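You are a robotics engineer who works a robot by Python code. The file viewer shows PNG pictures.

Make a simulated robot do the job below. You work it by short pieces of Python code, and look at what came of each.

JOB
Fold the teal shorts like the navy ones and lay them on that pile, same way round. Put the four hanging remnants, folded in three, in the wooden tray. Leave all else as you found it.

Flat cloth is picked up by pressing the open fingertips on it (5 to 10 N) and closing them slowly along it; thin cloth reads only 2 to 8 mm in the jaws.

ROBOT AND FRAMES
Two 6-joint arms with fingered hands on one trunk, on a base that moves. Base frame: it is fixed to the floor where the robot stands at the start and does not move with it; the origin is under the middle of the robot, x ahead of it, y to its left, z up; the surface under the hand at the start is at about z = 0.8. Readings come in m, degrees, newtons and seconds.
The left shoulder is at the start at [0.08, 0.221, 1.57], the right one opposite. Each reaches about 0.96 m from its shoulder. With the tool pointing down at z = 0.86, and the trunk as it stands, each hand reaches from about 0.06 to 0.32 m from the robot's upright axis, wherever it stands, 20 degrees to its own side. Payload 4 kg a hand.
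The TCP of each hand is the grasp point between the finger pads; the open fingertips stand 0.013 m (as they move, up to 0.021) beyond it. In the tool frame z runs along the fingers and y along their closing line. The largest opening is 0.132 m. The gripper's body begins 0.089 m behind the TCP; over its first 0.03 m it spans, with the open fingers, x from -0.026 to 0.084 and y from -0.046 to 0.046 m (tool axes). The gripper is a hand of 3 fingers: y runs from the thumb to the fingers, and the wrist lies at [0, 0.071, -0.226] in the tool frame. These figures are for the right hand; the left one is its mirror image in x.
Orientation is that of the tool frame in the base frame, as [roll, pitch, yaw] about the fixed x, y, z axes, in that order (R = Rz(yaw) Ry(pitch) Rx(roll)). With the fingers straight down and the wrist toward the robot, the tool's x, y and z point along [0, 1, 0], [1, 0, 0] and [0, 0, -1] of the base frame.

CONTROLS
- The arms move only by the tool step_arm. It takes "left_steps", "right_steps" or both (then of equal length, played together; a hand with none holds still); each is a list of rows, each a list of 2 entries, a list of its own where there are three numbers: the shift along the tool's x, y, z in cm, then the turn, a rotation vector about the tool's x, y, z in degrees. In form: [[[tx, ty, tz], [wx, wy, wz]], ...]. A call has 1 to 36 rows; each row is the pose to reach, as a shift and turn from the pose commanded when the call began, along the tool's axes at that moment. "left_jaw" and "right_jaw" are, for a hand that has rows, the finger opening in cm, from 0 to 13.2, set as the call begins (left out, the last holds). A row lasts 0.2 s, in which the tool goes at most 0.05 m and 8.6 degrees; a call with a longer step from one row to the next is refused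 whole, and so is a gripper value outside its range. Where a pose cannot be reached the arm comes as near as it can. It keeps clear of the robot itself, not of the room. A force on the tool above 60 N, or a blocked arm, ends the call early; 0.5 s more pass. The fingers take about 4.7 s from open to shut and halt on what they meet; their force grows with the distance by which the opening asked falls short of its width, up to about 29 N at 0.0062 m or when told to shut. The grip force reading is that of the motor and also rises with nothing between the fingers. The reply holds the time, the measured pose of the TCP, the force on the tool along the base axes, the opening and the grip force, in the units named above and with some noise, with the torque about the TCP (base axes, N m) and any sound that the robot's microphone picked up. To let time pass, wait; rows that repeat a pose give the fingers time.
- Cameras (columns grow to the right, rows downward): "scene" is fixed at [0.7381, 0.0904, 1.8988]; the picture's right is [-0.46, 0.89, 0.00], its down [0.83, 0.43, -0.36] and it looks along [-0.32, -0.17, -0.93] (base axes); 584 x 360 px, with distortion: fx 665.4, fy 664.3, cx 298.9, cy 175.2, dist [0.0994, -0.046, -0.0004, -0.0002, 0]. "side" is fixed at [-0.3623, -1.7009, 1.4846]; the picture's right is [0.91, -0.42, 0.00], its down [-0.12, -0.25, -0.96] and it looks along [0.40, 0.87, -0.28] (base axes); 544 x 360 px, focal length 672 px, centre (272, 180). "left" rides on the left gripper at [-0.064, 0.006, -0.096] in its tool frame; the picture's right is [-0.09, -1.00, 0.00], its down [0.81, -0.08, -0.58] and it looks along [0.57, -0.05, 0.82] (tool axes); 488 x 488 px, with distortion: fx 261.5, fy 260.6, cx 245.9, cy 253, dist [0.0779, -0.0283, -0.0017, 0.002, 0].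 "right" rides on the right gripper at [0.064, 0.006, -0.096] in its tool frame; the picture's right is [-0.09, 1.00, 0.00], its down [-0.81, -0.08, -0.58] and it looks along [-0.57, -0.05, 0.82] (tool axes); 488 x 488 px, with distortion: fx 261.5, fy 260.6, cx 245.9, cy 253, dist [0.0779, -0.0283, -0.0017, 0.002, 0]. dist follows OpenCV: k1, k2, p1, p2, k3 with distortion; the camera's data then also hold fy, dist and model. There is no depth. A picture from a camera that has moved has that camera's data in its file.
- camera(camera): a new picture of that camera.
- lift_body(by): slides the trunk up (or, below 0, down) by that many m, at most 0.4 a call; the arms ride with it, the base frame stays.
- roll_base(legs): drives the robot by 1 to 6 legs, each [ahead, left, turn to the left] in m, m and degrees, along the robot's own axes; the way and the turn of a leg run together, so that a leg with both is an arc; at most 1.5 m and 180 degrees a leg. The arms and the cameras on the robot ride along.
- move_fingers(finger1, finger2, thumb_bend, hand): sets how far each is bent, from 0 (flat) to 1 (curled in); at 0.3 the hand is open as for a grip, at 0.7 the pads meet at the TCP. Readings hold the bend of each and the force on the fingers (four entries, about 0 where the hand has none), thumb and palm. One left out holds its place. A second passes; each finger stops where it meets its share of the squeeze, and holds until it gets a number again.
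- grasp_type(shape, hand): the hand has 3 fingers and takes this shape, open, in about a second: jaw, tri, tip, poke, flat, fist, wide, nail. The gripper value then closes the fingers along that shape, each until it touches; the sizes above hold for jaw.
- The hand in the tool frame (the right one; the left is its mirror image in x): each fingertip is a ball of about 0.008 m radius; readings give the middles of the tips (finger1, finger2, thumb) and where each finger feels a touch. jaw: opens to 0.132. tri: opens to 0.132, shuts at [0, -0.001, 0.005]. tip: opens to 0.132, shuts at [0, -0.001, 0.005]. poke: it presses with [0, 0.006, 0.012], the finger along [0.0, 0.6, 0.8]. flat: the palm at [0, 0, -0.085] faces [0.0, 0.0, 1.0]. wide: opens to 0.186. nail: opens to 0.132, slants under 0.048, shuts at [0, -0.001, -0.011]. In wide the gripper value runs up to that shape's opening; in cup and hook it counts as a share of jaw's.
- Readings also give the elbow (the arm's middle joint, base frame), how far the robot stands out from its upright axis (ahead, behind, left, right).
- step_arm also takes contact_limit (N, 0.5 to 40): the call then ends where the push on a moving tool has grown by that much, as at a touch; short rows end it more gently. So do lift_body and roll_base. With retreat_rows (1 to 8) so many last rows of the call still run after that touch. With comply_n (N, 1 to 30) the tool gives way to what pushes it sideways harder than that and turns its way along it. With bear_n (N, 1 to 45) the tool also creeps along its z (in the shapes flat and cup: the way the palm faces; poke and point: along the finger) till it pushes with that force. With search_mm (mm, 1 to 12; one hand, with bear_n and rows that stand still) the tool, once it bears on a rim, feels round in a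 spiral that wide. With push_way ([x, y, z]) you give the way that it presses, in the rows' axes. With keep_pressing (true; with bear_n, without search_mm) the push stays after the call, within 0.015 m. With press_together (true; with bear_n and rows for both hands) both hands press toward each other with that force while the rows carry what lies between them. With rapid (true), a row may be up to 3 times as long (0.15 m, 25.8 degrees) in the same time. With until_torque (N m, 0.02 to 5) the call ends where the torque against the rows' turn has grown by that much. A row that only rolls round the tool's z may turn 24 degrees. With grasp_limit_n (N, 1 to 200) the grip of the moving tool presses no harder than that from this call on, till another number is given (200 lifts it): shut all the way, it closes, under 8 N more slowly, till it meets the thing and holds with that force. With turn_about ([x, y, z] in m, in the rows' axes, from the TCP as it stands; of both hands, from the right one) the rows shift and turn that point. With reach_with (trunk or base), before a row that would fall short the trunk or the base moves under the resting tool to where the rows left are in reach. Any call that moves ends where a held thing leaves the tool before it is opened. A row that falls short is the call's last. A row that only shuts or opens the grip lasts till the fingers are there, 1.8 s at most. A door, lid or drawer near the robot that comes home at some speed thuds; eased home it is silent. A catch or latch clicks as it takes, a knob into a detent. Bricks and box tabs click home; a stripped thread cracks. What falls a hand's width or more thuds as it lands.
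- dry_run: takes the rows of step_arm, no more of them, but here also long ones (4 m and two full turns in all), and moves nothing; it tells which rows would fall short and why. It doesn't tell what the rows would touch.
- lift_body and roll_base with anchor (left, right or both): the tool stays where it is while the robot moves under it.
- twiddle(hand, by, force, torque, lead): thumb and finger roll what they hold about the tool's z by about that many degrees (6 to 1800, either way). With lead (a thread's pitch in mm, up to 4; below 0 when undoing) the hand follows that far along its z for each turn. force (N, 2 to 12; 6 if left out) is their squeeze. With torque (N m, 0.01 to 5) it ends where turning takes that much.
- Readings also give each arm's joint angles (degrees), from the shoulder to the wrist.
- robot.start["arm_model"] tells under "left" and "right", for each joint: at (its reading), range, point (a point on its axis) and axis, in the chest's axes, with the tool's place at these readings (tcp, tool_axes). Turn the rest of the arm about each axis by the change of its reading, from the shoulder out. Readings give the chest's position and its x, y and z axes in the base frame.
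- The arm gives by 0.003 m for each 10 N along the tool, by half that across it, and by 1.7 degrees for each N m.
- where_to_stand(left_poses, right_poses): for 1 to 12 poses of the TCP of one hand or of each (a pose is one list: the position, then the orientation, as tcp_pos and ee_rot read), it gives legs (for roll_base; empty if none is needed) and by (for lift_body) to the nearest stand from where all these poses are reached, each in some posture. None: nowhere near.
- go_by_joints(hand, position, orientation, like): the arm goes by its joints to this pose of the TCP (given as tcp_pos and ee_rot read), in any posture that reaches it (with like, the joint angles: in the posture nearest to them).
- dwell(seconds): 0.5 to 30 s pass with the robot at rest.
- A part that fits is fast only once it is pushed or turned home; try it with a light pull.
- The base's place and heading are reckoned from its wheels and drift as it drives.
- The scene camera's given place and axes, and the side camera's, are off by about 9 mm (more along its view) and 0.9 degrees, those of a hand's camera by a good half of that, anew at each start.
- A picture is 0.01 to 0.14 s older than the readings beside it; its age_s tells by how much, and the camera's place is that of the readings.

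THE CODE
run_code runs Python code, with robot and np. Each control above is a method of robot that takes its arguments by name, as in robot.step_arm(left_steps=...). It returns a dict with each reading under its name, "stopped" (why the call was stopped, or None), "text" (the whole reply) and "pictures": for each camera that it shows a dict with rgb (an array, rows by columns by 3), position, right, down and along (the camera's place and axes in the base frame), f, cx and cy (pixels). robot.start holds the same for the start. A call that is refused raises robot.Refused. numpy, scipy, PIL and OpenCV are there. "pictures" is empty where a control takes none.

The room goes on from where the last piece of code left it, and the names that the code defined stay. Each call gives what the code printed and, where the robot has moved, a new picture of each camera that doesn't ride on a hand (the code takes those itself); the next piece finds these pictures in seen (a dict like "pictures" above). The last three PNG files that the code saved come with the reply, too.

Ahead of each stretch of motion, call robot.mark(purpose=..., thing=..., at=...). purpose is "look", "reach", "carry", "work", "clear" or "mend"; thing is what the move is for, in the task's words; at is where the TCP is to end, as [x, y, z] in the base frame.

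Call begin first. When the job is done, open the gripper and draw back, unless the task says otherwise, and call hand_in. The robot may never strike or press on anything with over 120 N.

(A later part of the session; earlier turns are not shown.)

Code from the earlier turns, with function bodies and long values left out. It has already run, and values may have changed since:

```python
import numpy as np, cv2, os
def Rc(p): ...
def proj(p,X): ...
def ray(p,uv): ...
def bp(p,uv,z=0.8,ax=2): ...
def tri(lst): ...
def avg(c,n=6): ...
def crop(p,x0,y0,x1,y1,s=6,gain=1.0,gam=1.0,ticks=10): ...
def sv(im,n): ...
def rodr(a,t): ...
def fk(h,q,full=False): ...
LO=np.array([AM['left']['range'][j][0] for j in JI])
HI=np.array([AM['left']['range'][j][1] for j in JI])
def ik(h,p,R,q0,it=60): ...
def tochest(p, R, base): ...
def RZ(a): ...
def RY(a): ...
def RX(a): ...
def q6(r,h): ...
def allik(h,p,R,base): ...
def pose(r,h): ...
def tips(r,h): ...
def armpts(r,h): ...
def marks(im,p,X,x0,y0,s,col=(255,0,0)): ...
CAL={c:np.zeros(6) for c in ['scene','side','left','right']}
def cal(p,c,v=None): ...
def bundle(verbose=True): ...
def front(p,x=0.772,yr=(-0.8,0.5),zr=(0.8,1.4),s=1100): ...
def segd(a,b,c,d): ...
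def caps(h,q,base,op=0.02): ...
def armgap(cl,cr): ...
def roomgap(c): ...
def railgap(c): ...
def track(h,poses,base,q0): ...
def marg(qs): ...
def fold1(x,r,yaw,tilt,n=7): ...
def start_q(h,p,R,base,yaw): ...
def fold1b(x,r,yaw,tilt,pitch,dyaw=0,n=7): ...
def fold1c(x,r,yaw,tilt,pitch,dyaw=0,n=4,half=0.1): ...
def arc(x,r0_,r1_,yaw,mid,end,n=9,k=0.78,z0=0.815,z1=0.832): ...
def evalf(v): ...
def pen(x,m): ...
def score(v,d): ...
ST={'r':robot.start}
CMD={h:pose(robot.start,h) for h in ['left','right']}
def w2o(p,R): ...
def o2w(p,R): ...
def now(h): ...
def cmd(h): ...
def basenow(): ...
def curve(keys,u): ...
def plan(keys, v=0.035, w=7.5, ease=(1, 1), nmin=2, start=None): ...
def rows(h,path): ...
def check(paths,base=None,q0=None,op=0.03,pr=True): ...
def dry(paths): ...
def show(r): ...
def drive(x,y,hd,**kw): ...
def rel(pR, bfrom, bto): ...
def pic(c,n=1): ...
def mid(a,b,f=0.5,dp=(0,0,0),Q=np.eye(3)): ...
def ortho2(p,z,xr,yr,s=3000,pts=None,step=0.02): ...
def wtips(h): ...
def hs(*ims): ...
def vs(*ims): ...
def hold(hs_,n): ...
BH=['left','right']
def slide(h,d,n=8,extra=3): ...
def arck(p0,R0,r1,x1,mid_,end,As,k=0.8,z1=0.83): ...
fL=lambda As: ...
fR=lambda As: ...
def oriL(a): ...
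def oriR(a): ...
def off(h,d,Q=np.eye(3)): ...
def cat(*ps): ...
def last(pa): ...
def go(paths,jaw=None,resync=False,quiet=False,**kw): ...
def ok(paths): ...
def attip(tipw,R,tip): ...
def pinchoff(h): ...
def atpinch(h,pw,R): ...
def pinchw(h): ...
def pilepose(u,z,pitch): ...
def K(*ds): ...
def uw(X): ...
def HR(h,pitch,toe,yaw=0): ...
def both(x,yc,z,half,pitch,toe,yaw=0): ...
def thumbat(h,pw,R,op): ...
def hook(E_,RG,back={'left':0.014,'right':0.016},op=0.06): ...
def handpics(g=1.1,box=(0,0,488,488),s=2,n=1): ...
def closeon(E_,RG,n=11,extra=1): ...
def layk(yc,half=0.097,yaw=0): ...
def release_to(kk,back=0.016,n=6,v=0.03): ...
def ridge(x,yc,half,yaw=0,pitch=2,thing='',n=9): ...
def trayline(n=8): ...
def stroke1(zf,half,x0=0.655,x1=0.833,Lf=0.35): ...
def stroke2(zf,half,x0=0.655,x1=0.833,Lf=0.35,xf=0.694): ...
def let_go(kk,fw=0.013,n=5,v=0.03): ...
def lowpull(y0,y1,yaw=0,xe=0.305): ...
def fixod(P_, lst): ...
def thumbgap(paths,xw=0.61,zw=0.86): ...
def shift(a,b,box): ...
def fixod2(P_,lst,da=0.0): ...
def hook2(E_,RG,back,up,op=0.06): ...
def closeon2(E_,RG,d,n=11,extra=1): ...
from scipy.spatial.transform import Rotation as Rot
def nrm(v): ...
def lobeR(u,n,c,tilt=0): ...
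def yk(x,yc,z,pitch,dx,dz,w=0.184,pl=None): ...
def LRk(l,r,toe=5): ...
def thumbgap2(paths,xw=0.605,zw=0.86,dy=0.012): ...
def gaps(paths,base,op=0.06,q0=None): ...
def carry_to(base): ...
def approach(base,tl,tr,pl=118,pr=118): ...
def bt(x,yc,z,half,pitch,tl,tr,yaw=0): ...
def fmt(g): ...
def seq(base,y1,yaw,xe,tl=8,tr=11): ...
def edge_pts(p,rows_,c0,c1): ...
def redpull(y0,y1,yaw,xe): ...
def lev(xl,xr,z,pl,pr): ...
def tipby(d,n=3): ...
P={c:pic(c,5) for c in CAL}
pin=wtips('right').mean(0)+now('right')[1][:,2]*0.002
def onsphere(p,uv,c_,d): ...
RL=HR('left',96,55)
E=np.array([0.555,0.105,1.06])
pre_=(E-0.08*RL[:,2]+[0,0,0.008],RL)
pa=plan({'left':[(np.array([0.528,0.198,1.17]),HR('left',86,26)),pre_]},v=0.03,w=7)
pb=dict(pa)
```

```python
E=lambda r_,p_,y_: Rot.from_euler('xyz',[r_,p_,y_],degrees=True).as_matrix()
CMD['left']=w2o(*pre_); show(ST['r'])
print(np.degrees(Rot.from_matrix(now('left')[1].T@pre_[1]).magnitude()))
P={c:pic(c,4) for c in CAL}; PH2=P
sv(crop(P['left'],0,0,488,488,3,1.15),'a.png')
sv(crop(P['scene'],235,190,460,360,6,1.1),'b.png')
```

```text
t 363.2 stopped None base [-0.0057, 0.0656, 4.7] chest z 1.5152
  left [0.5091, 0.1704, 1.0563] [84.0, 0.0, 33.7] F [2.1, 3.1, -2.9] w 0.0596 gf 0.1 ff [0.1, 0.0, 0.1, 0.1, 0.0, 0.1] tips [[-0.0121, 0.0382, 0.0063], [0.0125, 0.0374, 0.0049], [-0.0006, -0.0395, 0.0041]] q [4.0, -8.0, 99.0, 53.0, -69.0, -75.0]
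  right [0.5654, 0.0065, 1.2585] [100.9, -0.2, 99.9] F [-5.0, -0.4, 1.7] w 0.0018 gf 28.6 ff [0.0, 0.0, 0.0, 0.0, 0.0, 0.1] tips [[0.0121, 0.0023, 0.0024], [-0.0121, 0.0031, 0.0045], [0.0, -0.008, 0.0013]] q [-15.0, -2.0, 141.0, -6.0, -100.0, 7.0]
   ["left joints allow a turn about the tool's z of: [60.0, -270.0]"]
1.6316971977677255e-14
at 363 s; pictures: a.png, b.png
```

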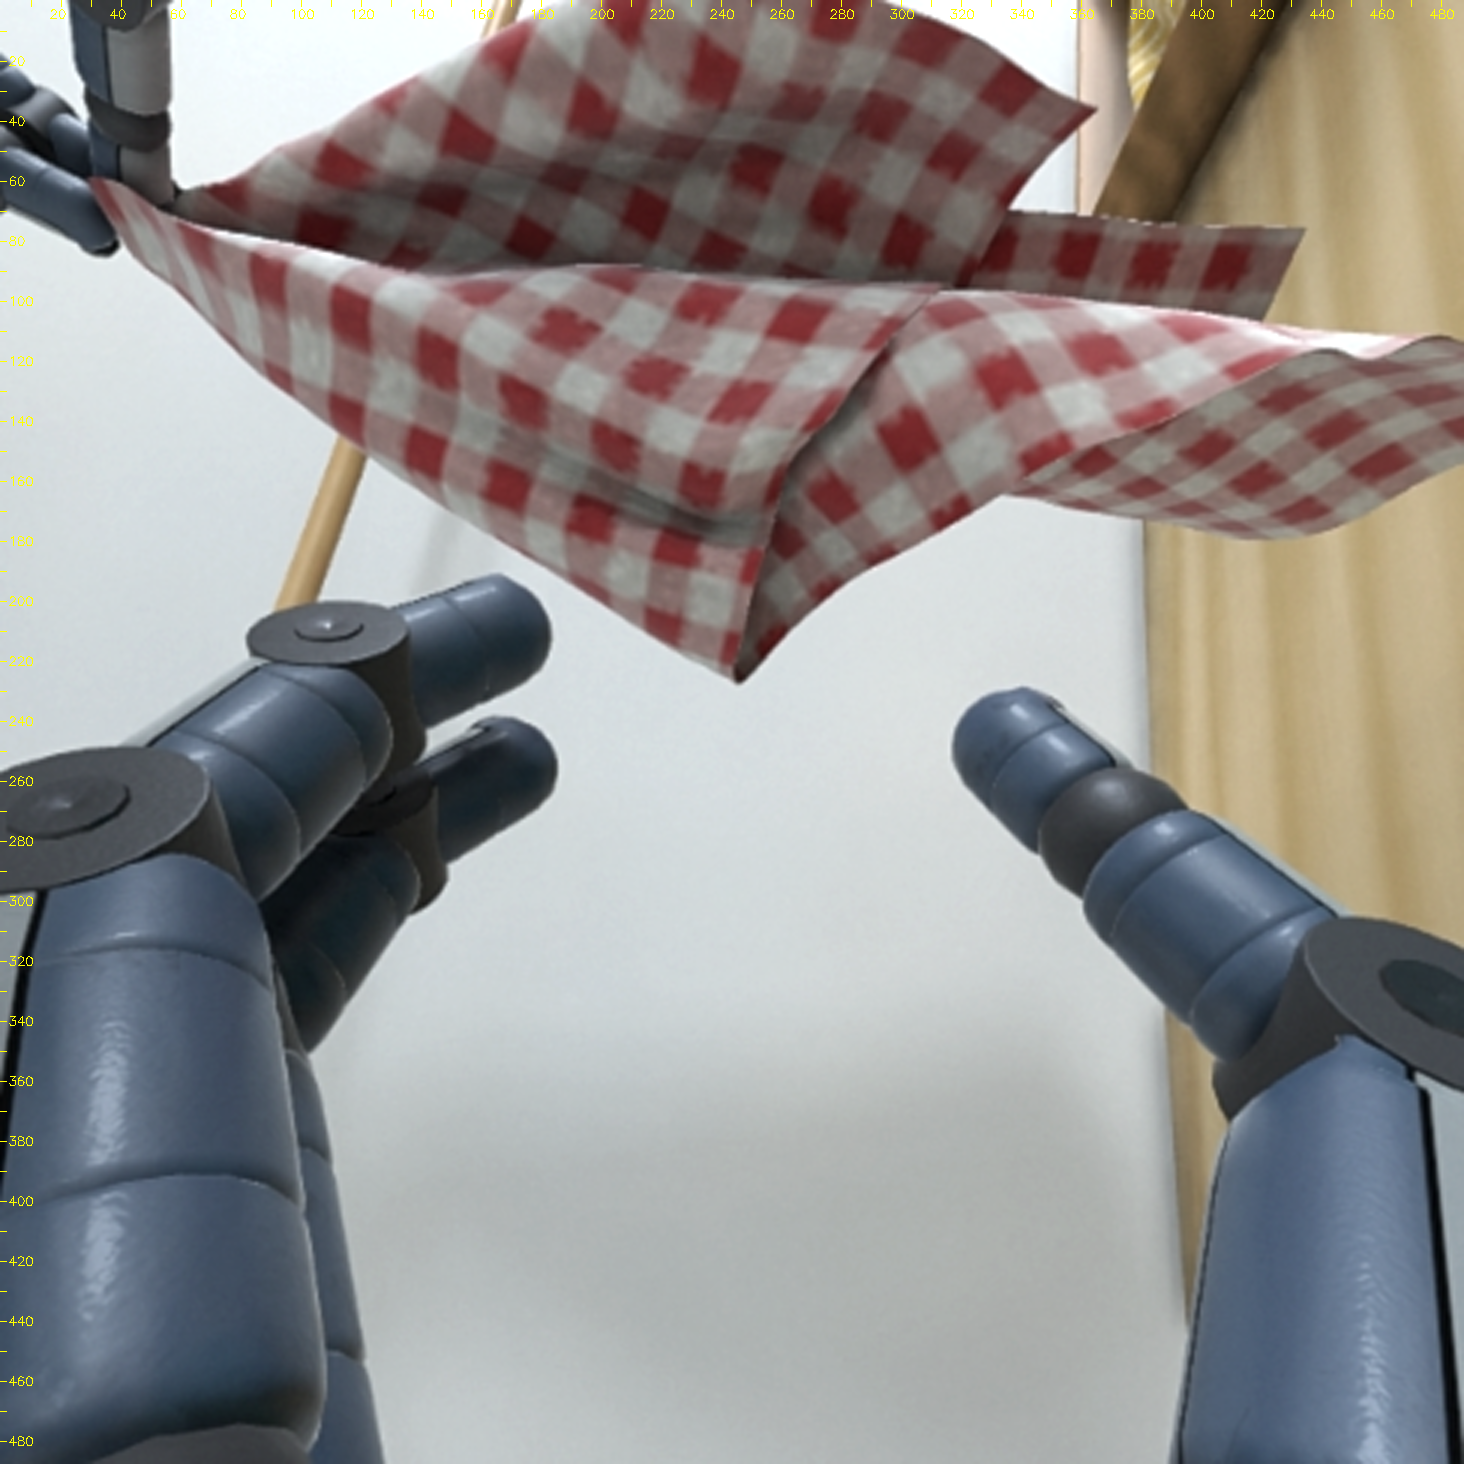

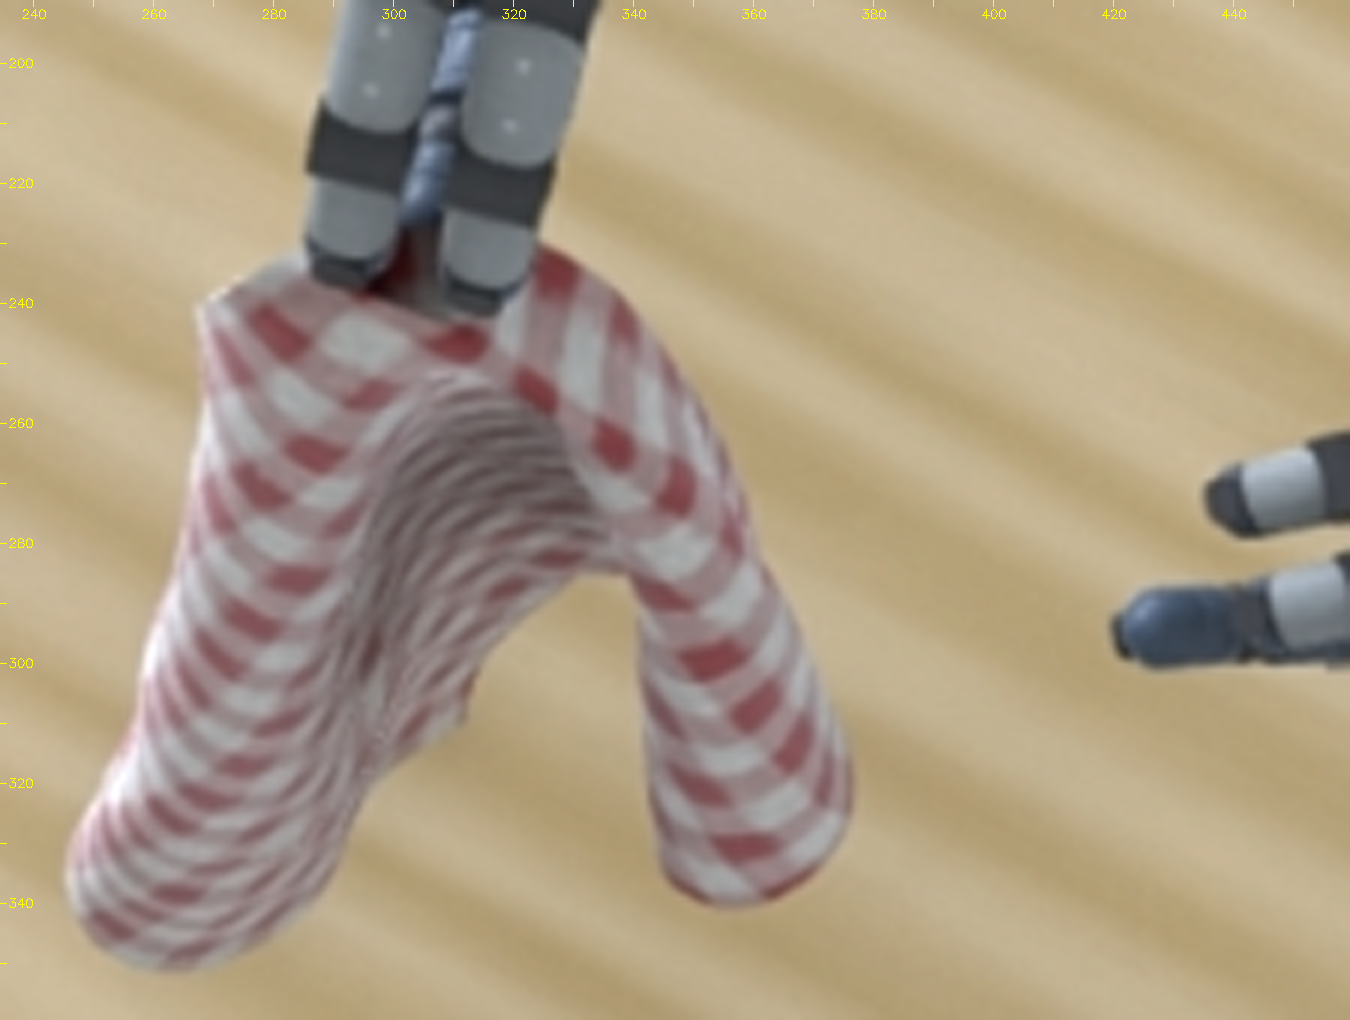

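```python
L=P['left']; S=P['scene']
for a_,b_ in [((225,208),(372,321)),((246,226),(374,329)),((246,226),(371,333)),((93,122),(347,270)),((115,140),(356,279)),((66,88),(339,243)),((50,75),(329,235))]:
    X,e=tri([(L,a_),(S,b_)]); print(a_,b_,X.round(4),e,round(np.linalg.norm(X-pin),4))
print('pinch px',proj(L,pin))
# spheres about the pinch
def near_sphere(p,uv,c_,d):
    v=ray(p,[uv])[0]; o=np.array(p['position']); b=v@(o-c_); D=b*b-((o-c_)@(o-c_)-d*d)
    return [(o+v*(-b+s_*np.sqrt(max(D,0)))).round(3) for s_ in (-1,1)],D>0
for uv,d in [((258,167),0.211),((234,162),0.194),((250,188),0.212),((272,140),0.212),((365,36),0.27)]:
    print(uv,near_sphere(L,uv,pin,d))
print(tri([(L,(365,36)),(P['side'],(304,158))]),tri([(L,(434,76)),(P['side'],(342,183))]))
sv(crop(L,130,20,380,240,7,1.2),'a.png')
sv(crop(P['side'],270,55,360,210,9,1.15),'b.png')
```

```text
(225, 208) (372, 321) [0.5888 0.1092 1.0827] [0.0002, 0.0002] 0.2022
(246, 226) (374, 329) [0.594  0.1178 1.064 ] [0.0024, 0.0024] 0.2231
(246, 226) (371, 333) [0.5997 0.1158 1.0642] [0.0016, 0.0016] 0.2226
(93, 122) (347, 270) [0.572  0.0595 1.1971] [0.0014, 0.0014] 0.079
(115, 140) (356, 279) [0.5724 0.0723 1.1761] [0.0004, 0.0004] 0.1032
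(66, 88) (339, 243) [0.5565 0.0419 1.2164] [0.0012, 0.0012] 0.0544
(50, 75) (329, 235) [0.5579 0.0301 1.2342] [0.0008, 0.0008] 0.0338
pinch px [[43.52320788 64.97759911]]
(258, 167) ([array([0.564, 0.085, 1.06 ]), array([0.656, 0.013, 1.064])], np.True_)
(234, 162) ([array([0.563, 0.084, 1.078]), array([ 0.678, -0.008,  1.096])], np.True_)
(250, 188) ([array([0.575, 0.097, 1.064]), array([0.667, 0.035, 1.07 ])], np.True_)
(272, 140) ([array([0.558, 0.065, 1.053]), array([ 6.270e-01, -1.000e-03,  1.052e+00])], np.True_)
(365, 36) ([array([0.466, 0.102, 1.025]), array([ 0.546, -0.036,  0.991])], np.True_)
(array([ 0.53801763, -0.02123755,  0.99521215]), [0.0009, 0.0009]) (array([ 0.61796786, -0.08797224,  0.90971533]), [0.0203, 0.0203])
at 363 s; pictures: a.png, b.png
```

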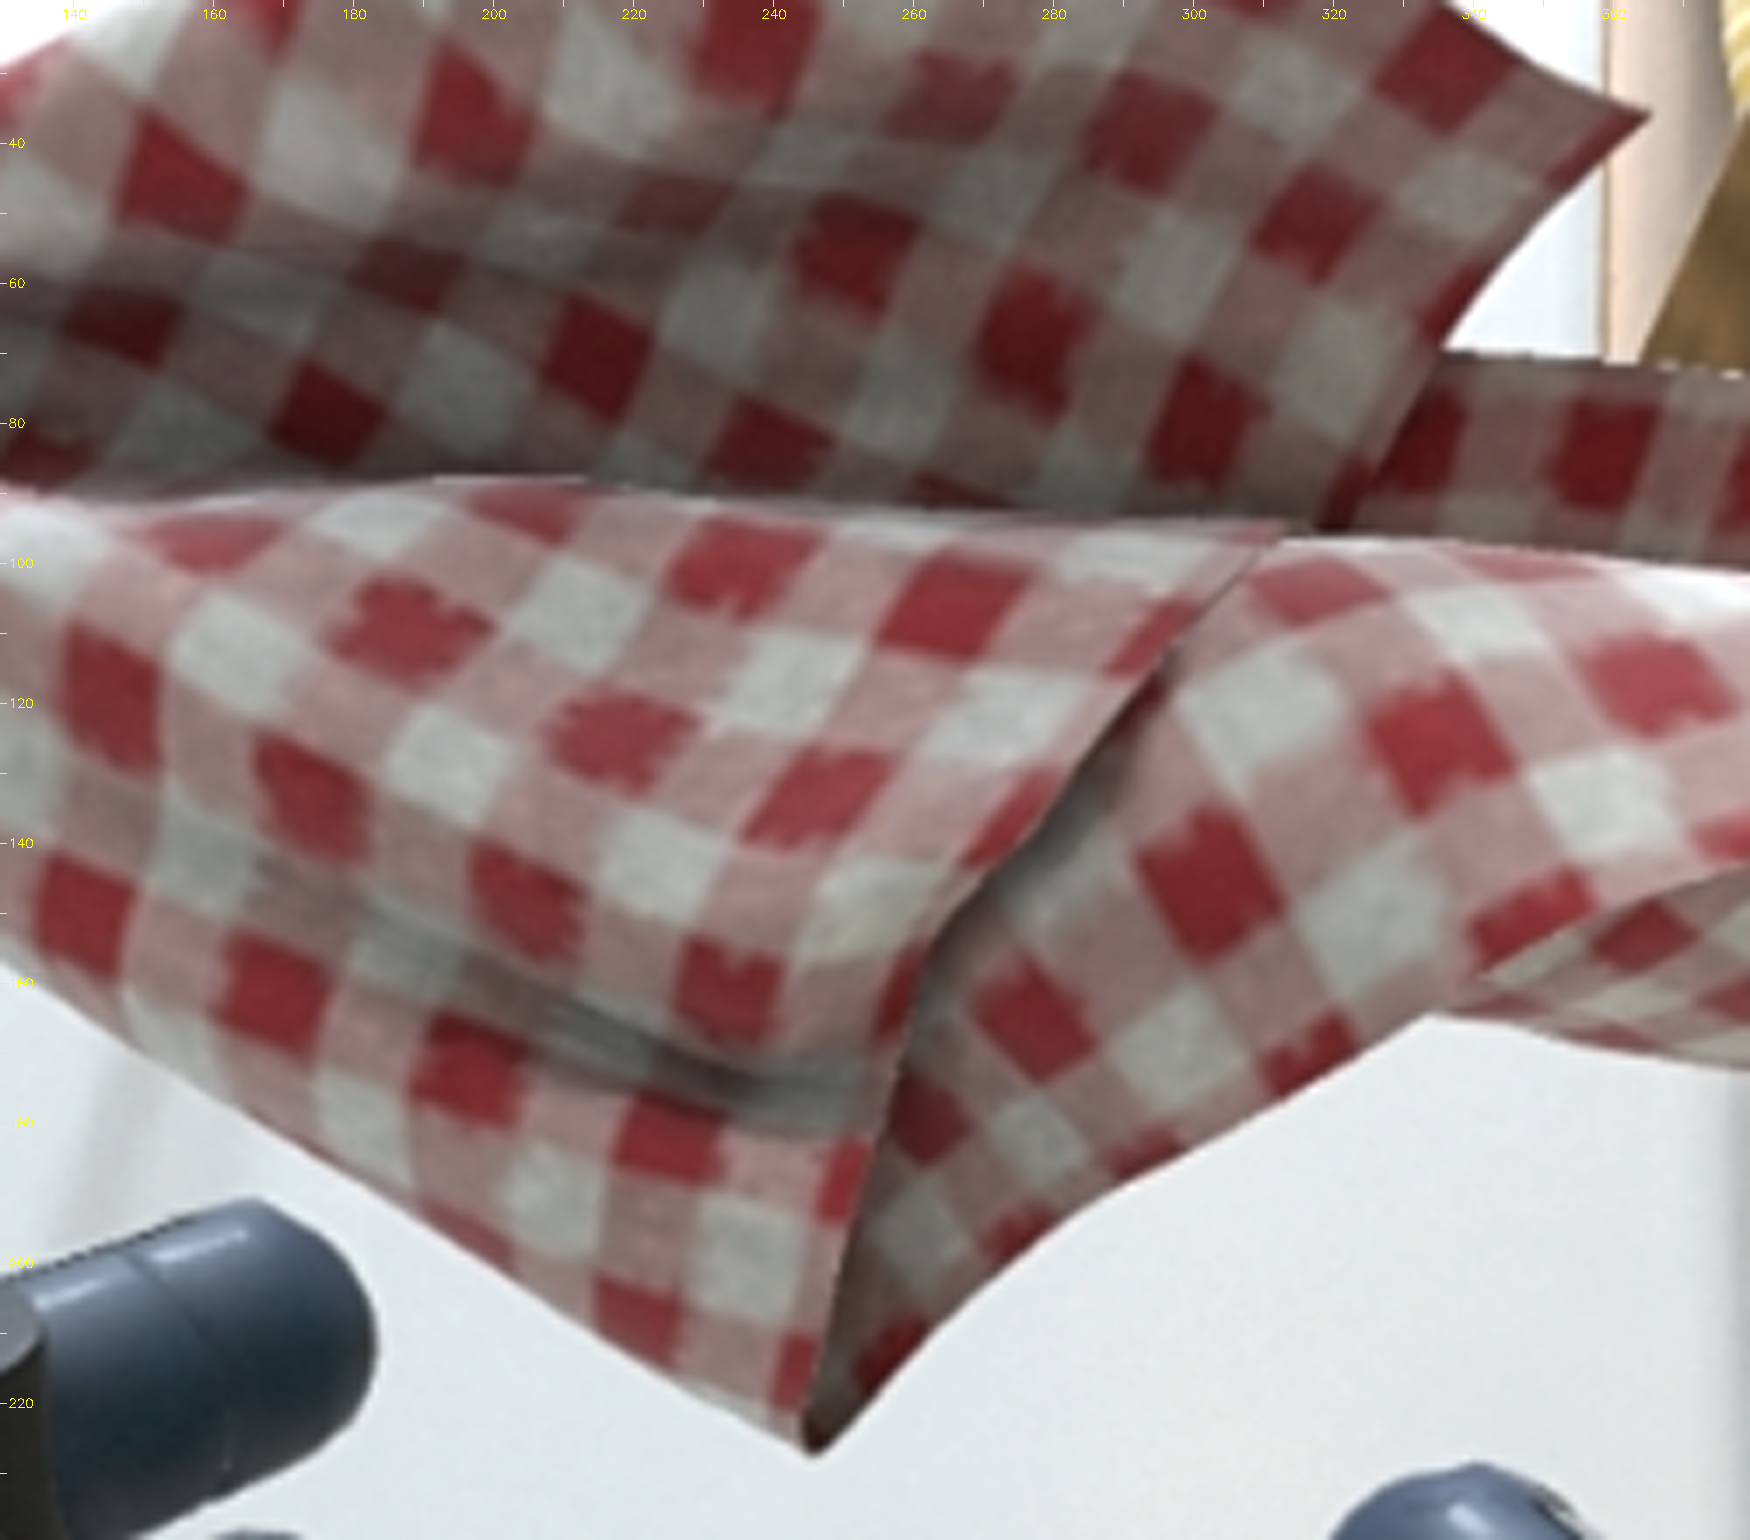

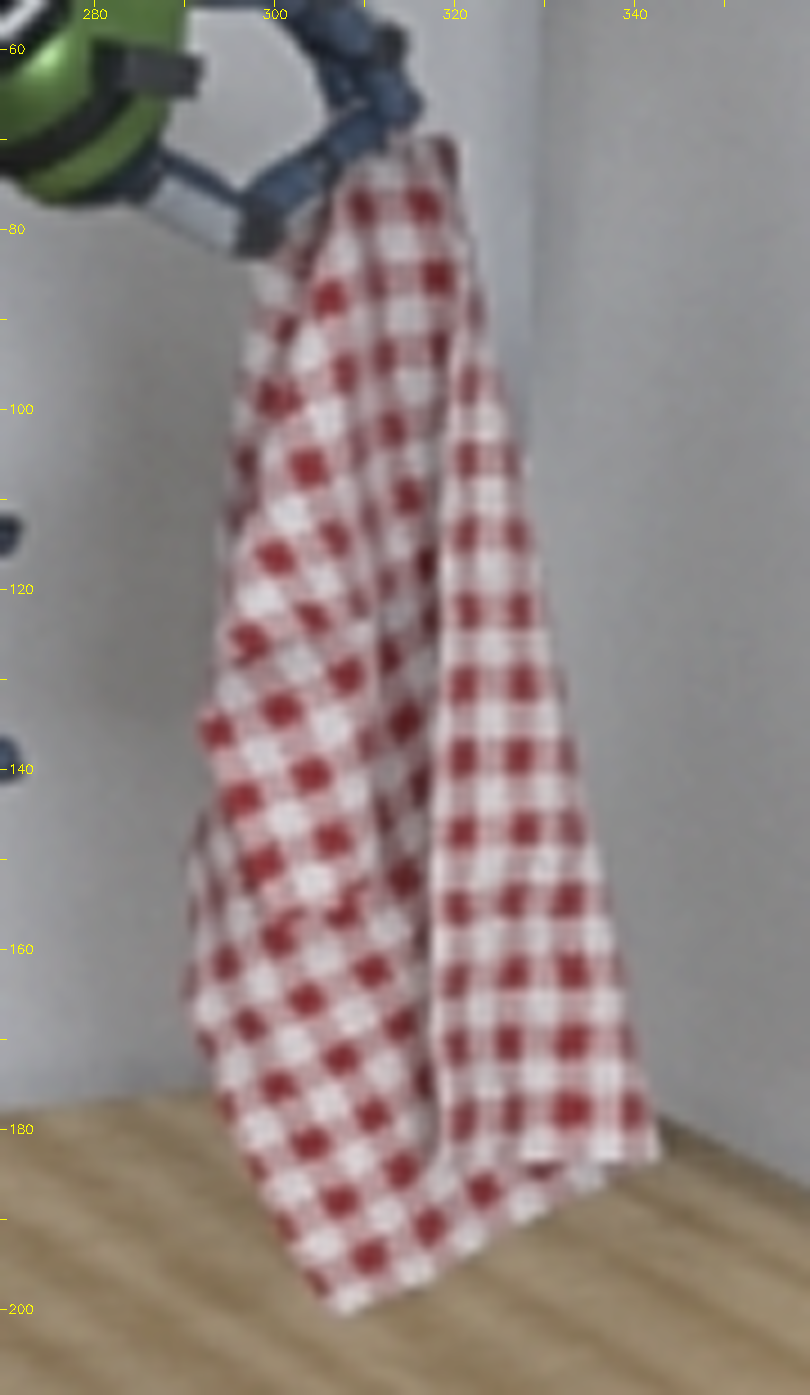

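```python
EE=np.array([0.568,0.088,1.060]); eu=nrm(pin-EE); nout=nrm(np.cross(nrm([0.62,0.77,0.14]),-eu)); print(eu,nout)
RL=HR('left',102,50)
def th(f,u_,op=0.06): return thumbat('left',EE-nout*f+eu*u_,RL,op)
pa=plan({'left':[th(-0.015,-0.027)]},v=0.02)
pb=dict(pa); pb['right']=[cmd('right')]*len(pa['left'])
print(fmt(gaps(pb,basenow())[0]),last(pa)['left'][0],len(pa['left']))
assert ok(pa)
robot.mark(purpose='mend',thing='red remnant',at=th(0.016,0.008)[0].round(3).tolist())
go(pa)
P={c:pic(c,4) for c in CAL}; PH3=P
im=crop(P['left'],100,0,460,340,4,1.2); marks(im,P['left'],[EE,[0.562,0.081,1.058],[0.575,0.097,1.064],[0.589,0.115,1.066]],100,0,4,(0,0,255)); sv(im,'a.png')
sv(crop(P['scene'],235,190,460,360,6,1.1),'b.png')
```

```text
[ 0.00750397 -0.38035287  0.924811  ] [-0.77641913  0.58060687  0.24508977]
{'err': 0.0001, 'wall': 0.047, 'arm': 0.126, 'marg': [47, 7], 'q5': [54, 101], 'elb': [95, 140], 'dq': [4, 0]} [0.54842406 0.11618736 1.07602256] 6
t 364.9 stopped None base [-0.0057, 0.0656, 4.7] chest z 1.5152
  left [0.5485, 0.1161, 1.0719] [78.4, 0.2, 38.8] F [1.5, 3.3, -3.1] w 0.0596 gf 0.1 ff [0.0, 0.0, 0.0, 0.1, 0.0, 0.0] tips [[-0.0121, 0.0382, 0.0063], [0.0125, 0.0374, 0.0049], [-0.0006, -0.0395, 0.0041]] q [-8.0, -6.0, 95.0, 55.0, -54.0, -68.0]
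  right [0.5654, 0.0063, 1.2584] [100.9, -0.2, 99.9] F [-4.8, -0.3, 1.9] w 0.0018 gf 29.1 ff [0.1, 0.0, 0.0, 0.0, 0.1, 0.1] tips [[0.0121, 0.0023, 0.0024], [-0.0121, 0.0031, 0.0045], [0.0, -0.008, 0.0013]] q [-15.0, -2.0, 141.0, -6.0, -100.0, 7.0]
   ["left joints allow a turn about the tool's z of: [50.0, -200.0]"]
at 365 s; pictures: scene, side, a.png, b.png
```

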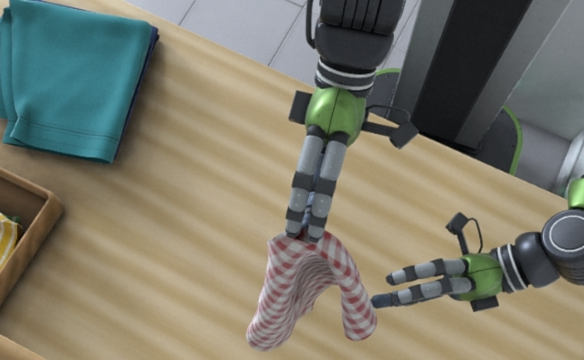

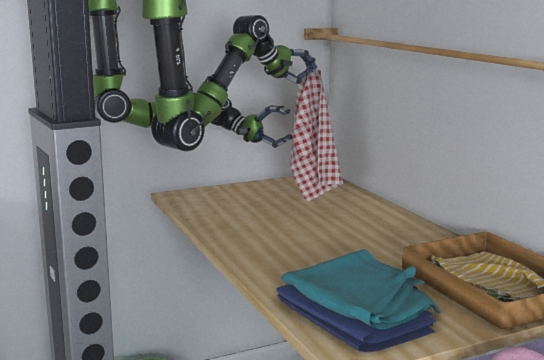

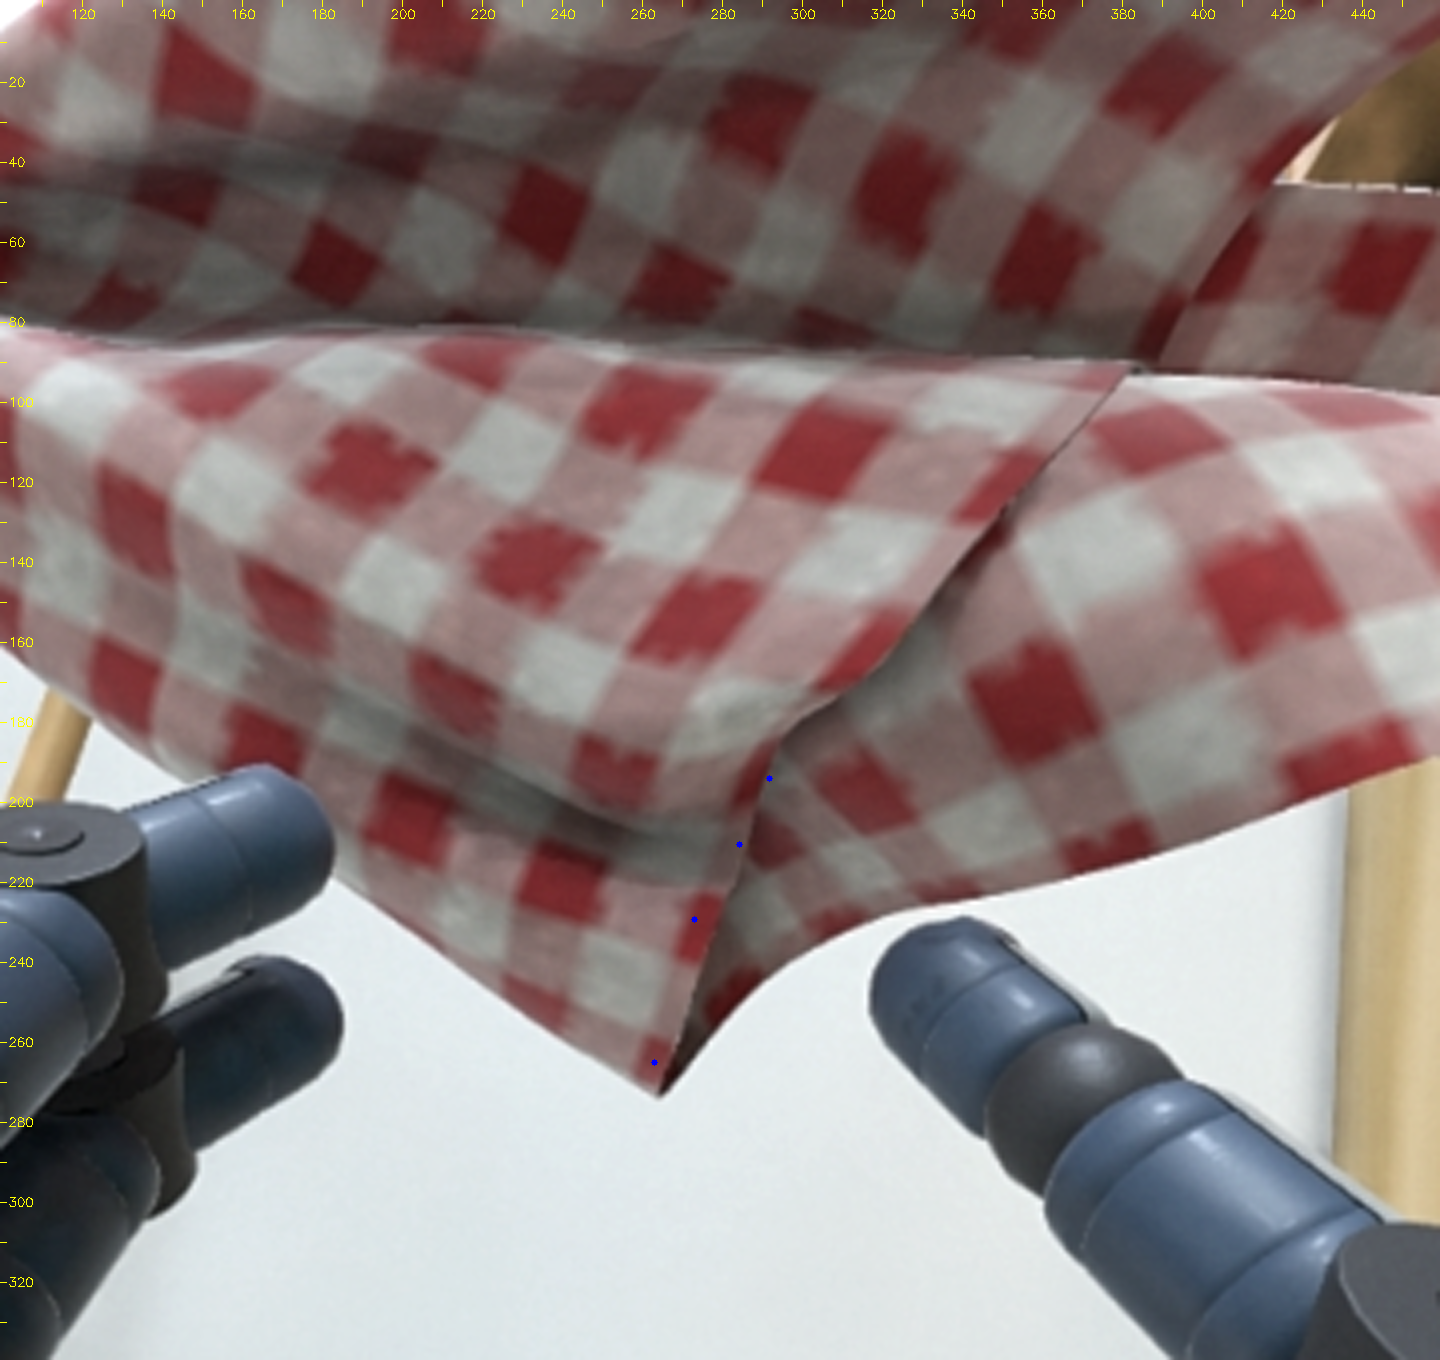

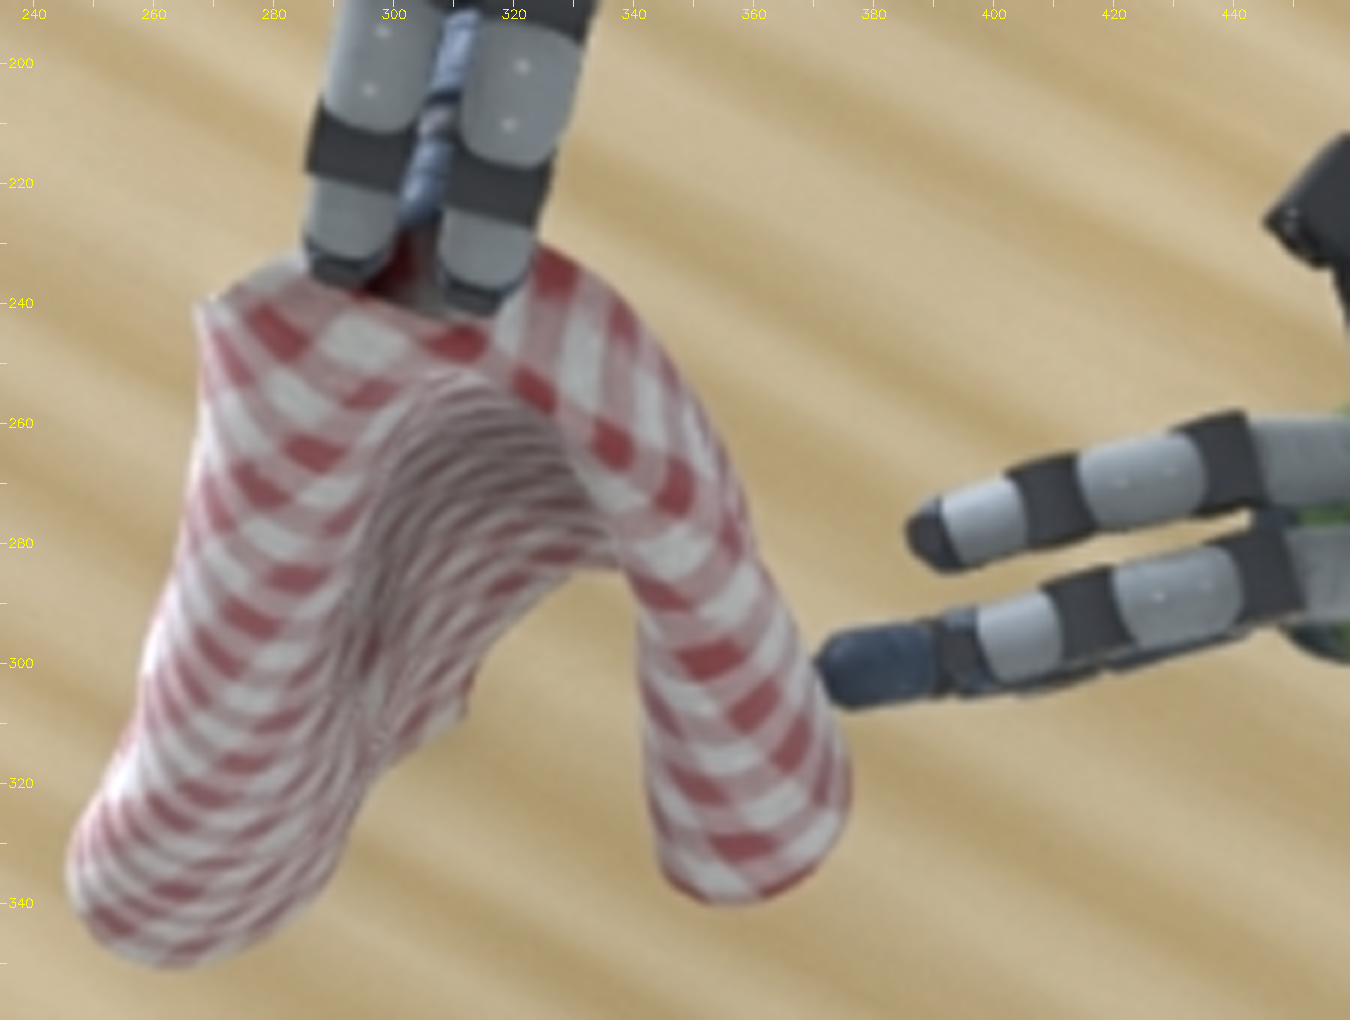

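```python
for nme,a_,b_ in [('b edge',(258,161),(288.5,193.5)),('a edge',(250,188),(274,231)),('c edge',(273,137),(316,162)),('b9',(234,161),(252.5,192)),('a9',(224.5,183),(240,220)),('b8',(204.5,148.5),(213,173)),('a8',(196,172),(201,204)),('in1',(277,165),(315,197)),('in2',(302,146),(358,175)),('in0',(261,178),(293,208)),('in3',(334,126),(416,150)),('inedge',(316,170),(376,211)),('inedge2',(274,196),(308,229))]:
    X,e=tri([(PH2['left'],a_),(PH3['left'],b_)]); d=X-EE; print(nme,X.round(4),e,'f %.3f u %.3f b %.3f'%(-d@nout,d@eu,d@np.cross(nout,eu)),'dist %.3f'%np.linalg.norm(X-pin))
for h in BH: print(cmd(h)[0]-now(h)[0])
print(wtips('left'))
```

```text
b edge [0.564  0.0799 1.0603] [0.0006, 0.0006] f 0.002 u 0.003 b -0.008 dist 0.209
a edge [0.5716 0.0992 1.0637] [0.0004, 0.0004] f -0.005 u -0.001 b 0.011 dist 0.213
c edge [0.5486 0.0704 1.0512] [0.0012, 0.0012] f -0.003 u -0.002 b -0.027 dist 0.216
b9 [0.5654 0.0817 1.0789] [0.0001, 0.0001] f -0.003 u 0.020 b -0.001 dist 0.192
a9 [0.5764 0.0945 1.0842] [0.0005, 0.0005] f -0.003 u 0.020 b 0.017 dist 0.193
b8 [0.5634 0.0756 1.1023] [0.0001, 0.0001] f -0.007 u 0.044 b 0.000 dist 0.169
a8 [0.5724 0.0909 1.1073] [0.0002, 0.0002] f -0.010 u 0.043 b 0.019 dist 0.171
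in1 [0.5712 0.0756 1.0456] [0.0004, 0.0004] f 0.013 u -0.009 b -0.011 dist 0.221
in2 [0.5533 0.0709 1.0301] [0.0008, 0.0008] f 0.006 u -0.021 b -0.030 dist 0.236
in0 [0.5905 0.075  1.0562] [0.0011, 0.0011] f 0.026 u 0.002 b 0.004 dist 0.212
in3 [0.5375 0.0667 1.0131] [0.0007, 0.0007] f 0.000 u -0.035 b -0.048 dist 0.252
inedge [0.5612 0.0838 1.0173] [0.0007, 0.0007] f 0.008 u -0.038 b -0.020 dist 0.251
inedge2 [0.6071 0.0803 1.0428] [0.0008, 0.0008] f 0.039 u -0.013 b 0.014 dist 0.229
[-7.89293908e-05  1.29366699e-04  4.12255926e-03]
[0.00153304 0.00170739 0.0036    ]
[[0.53837826 0.10950605 1.11062857]
 [0.55641263 0.12627497 1.10947753]
 [0.5556459  0.10643881 1.03403352]]
at 365 s; pictures: none, as the robot has not moved
```

```python
for h in BH: CMD[h]=pose(ST['r'],h)
eb=np.cross(nout,eu); print(eb)
def th(f,u_,b_,op=0.06): return thumbat('left',EE-nout*f+eu*u_+eb*b_,RL,op)
pa=plan({'left':[th(0.010,-0.024,0.010),th(0.014,-0.006,0.009),th(0.013,0.008,0.007)]},v=0.014)
assert ok(pa)
go(pa)
P={c:pic(c,3) for c in CAL}
sv(crop(P['left'],60,0,460,380,3,1.2),'a.png')
sv(crop(P['scene'],235,190,460,360,6,1.1),'b.png')
```

```text
[0.63017222 0.7198801  0.29095639]
t 366.7 stopped None base [-0.0057, 0.0656, 4.7] chest z 1.5152
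  left [0.5747, 0.0918, 1.1037] [77.9, -0.1, 38.9] F [2.5, 3.4, -3.3] w 0.0596 gf 0.1 ff [0.0, 0.0, 0.0, 0.1, 0.1, 0.1] tips [[-0.0121, 0.0382, 0.0063], [0.0125, 0.0374, 0.0049], [-0.0006, -0.0395, 0.0041]] q [-11.0, -2.0, 96.0, 50.0, -54.0, -61.0]
  right [0.5655, 0.0062, 1.2583] [100.9, -0.2, 99.8] F [-4.9, -0.4, 2.0] w 0.0018 gf 29.5 ff [0.0, 0.0, 0.0, 0.0, 0.1, 0.0] tips [[0.0121, 0.0023, 0.0024], [-0.0121, 0.0031, 0.0045], [0.0, -0.008, 0.0013]] q [-15.0, -2.0, 141.0, -6.0, -100.0, 7.0]
   ["left joints allow a turn about the tool's z of: [60.0, -190.0]"]
at 367 s; pictures: scene, side, a.png, b.png
```

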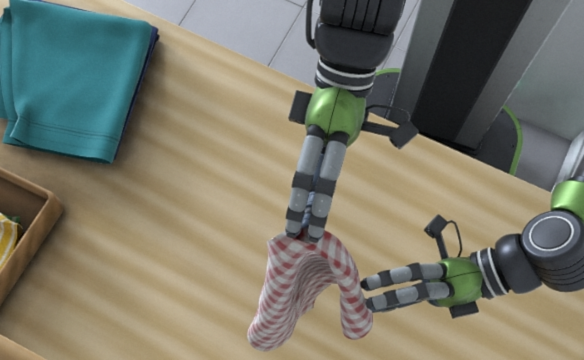

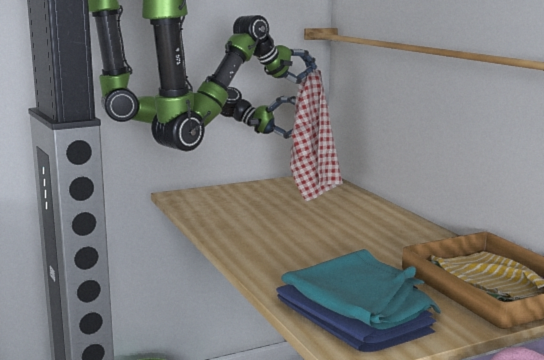

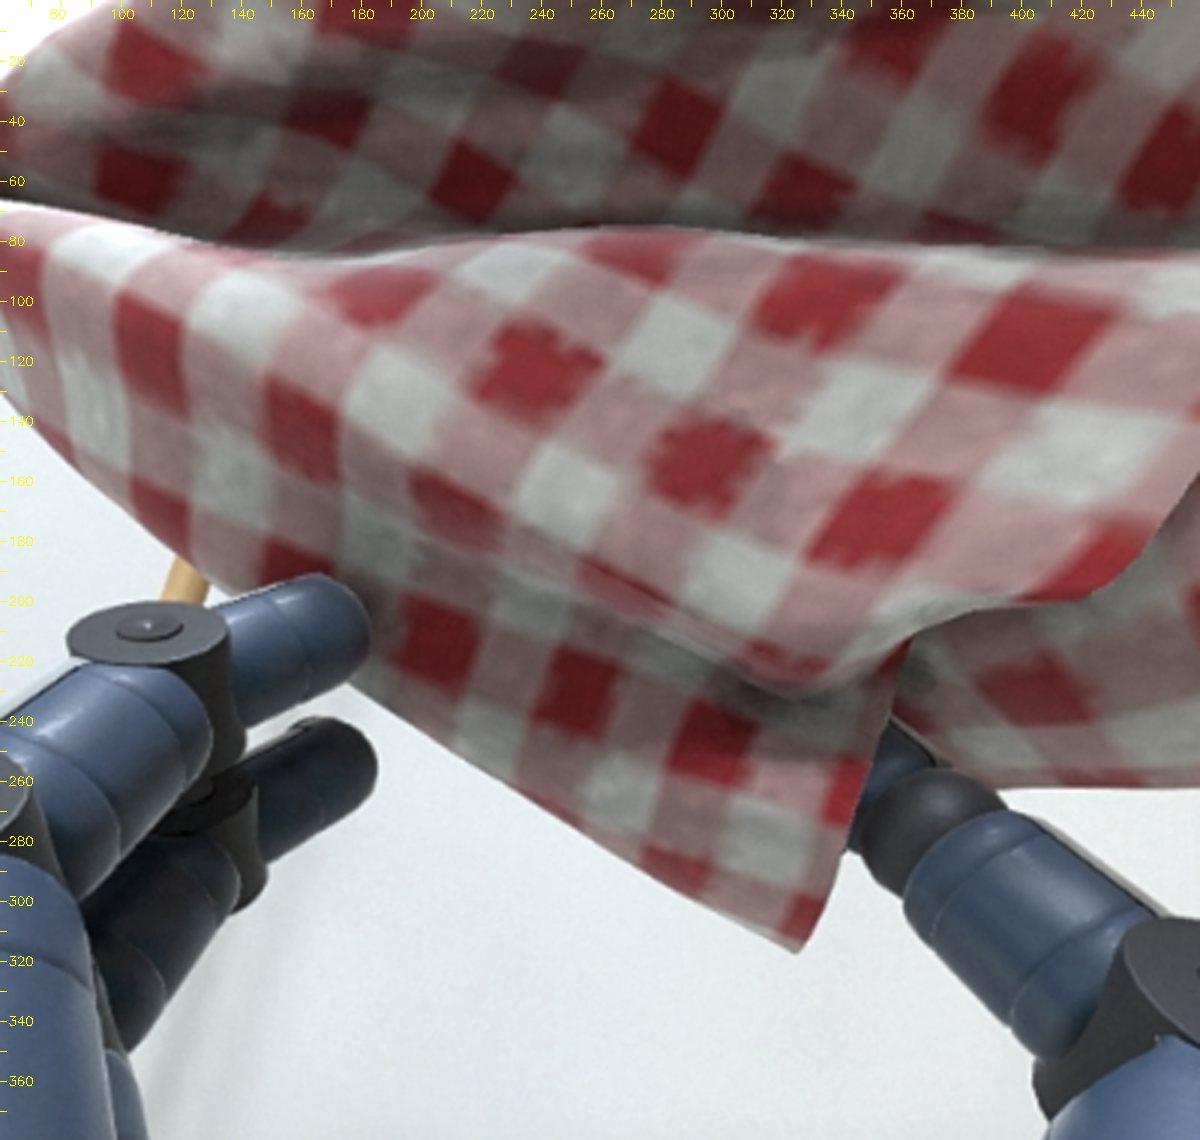

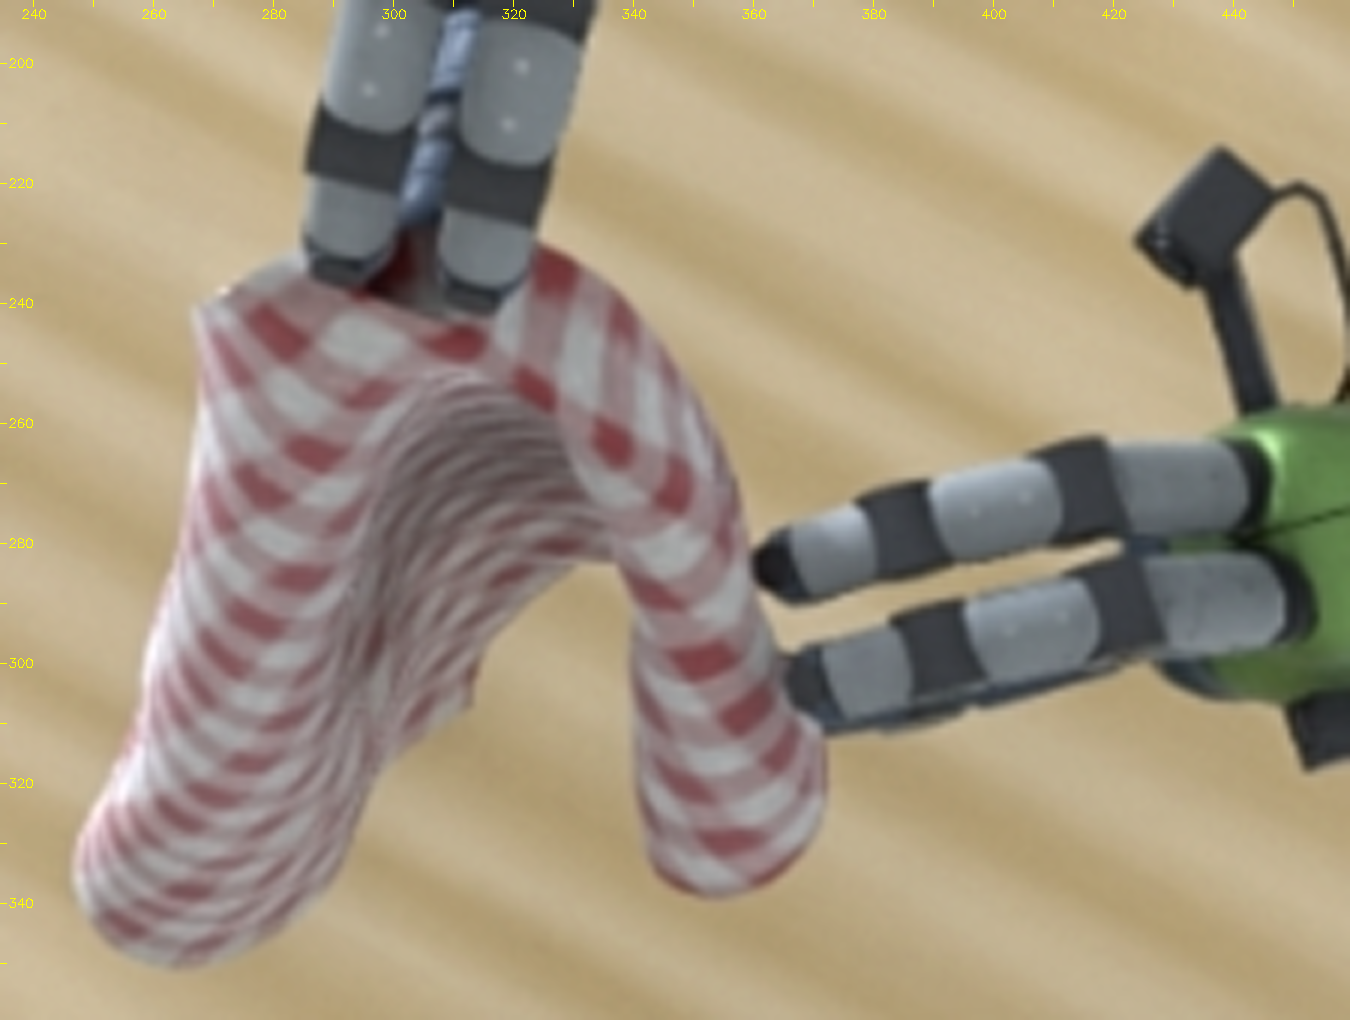

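```python
p0,_=cmd('left'); p1,_=th(0.002,0.019,0.005,0.0)
pa={'left':[(p0+(p1-p0)*min(1,(i+1)/11),RL) for i in range(13)]}
assert ok(pa)
go(pa,jaw=0)
P={c:pic(c,3) for c in CAL}
sv(crop(P['left'],60,0,460,380,3,1.2),'a.png')
sv(crop(P['scene'],235,190,460,360,6,1.1),'b.png')
print(np.linalg.norm(wtips('left').mean(0)-pin),np.linalg.norm(now('left')[0]-now('right')[0]))
```

```text
t 369.6 stopped None base [-0.0057, 0.0656, 4.7] chest z 1.5152
  left [0.5699, 0.0875, 1.0866] [77.8, -0.1, 38.9] F [2.3, 2.8, -2.4] w 0.0 gf 29.7 ff [0.0, 0.0, 0.0, 0.0, 0.1, 0.0] tips [[-0.0114, 0.0018, 0.0057], [0.0124, 0.0027, 0.0064], [-0.001, -0.006, 0.0038]] q [-12.0, -2.0, 94.0, 52.0, -51.0, -63.0]
  right [0.5654, 0.0063, 1.2583] [100.9, -0.2, 99.9] F [-4.8, 0.1, 1.5] w 0.0018 gf 28.8 ff [0.0, 0.0, 0.0, 0.0, 0.0, 0.0] tips [[0.0121, 0.0023, 0.0024], [-0.0121, 0.0031, 0.0045], [0.0, -0.008, 0.0013]] q [-15.0, -2.0, 141.0, -6.0, -100.0, 7.0]
   ['left_mean force: [2.16, 3.0, -2.75]', 'right_mean force: [-4.96, -0.13, 1.71]', "left joints allow a turn about the tool's z of: [60.0, -190.0]"]
0.18544634775571153 0.1899941841215146
at 371 s; pictures: scene, side, a.png, b.png
```

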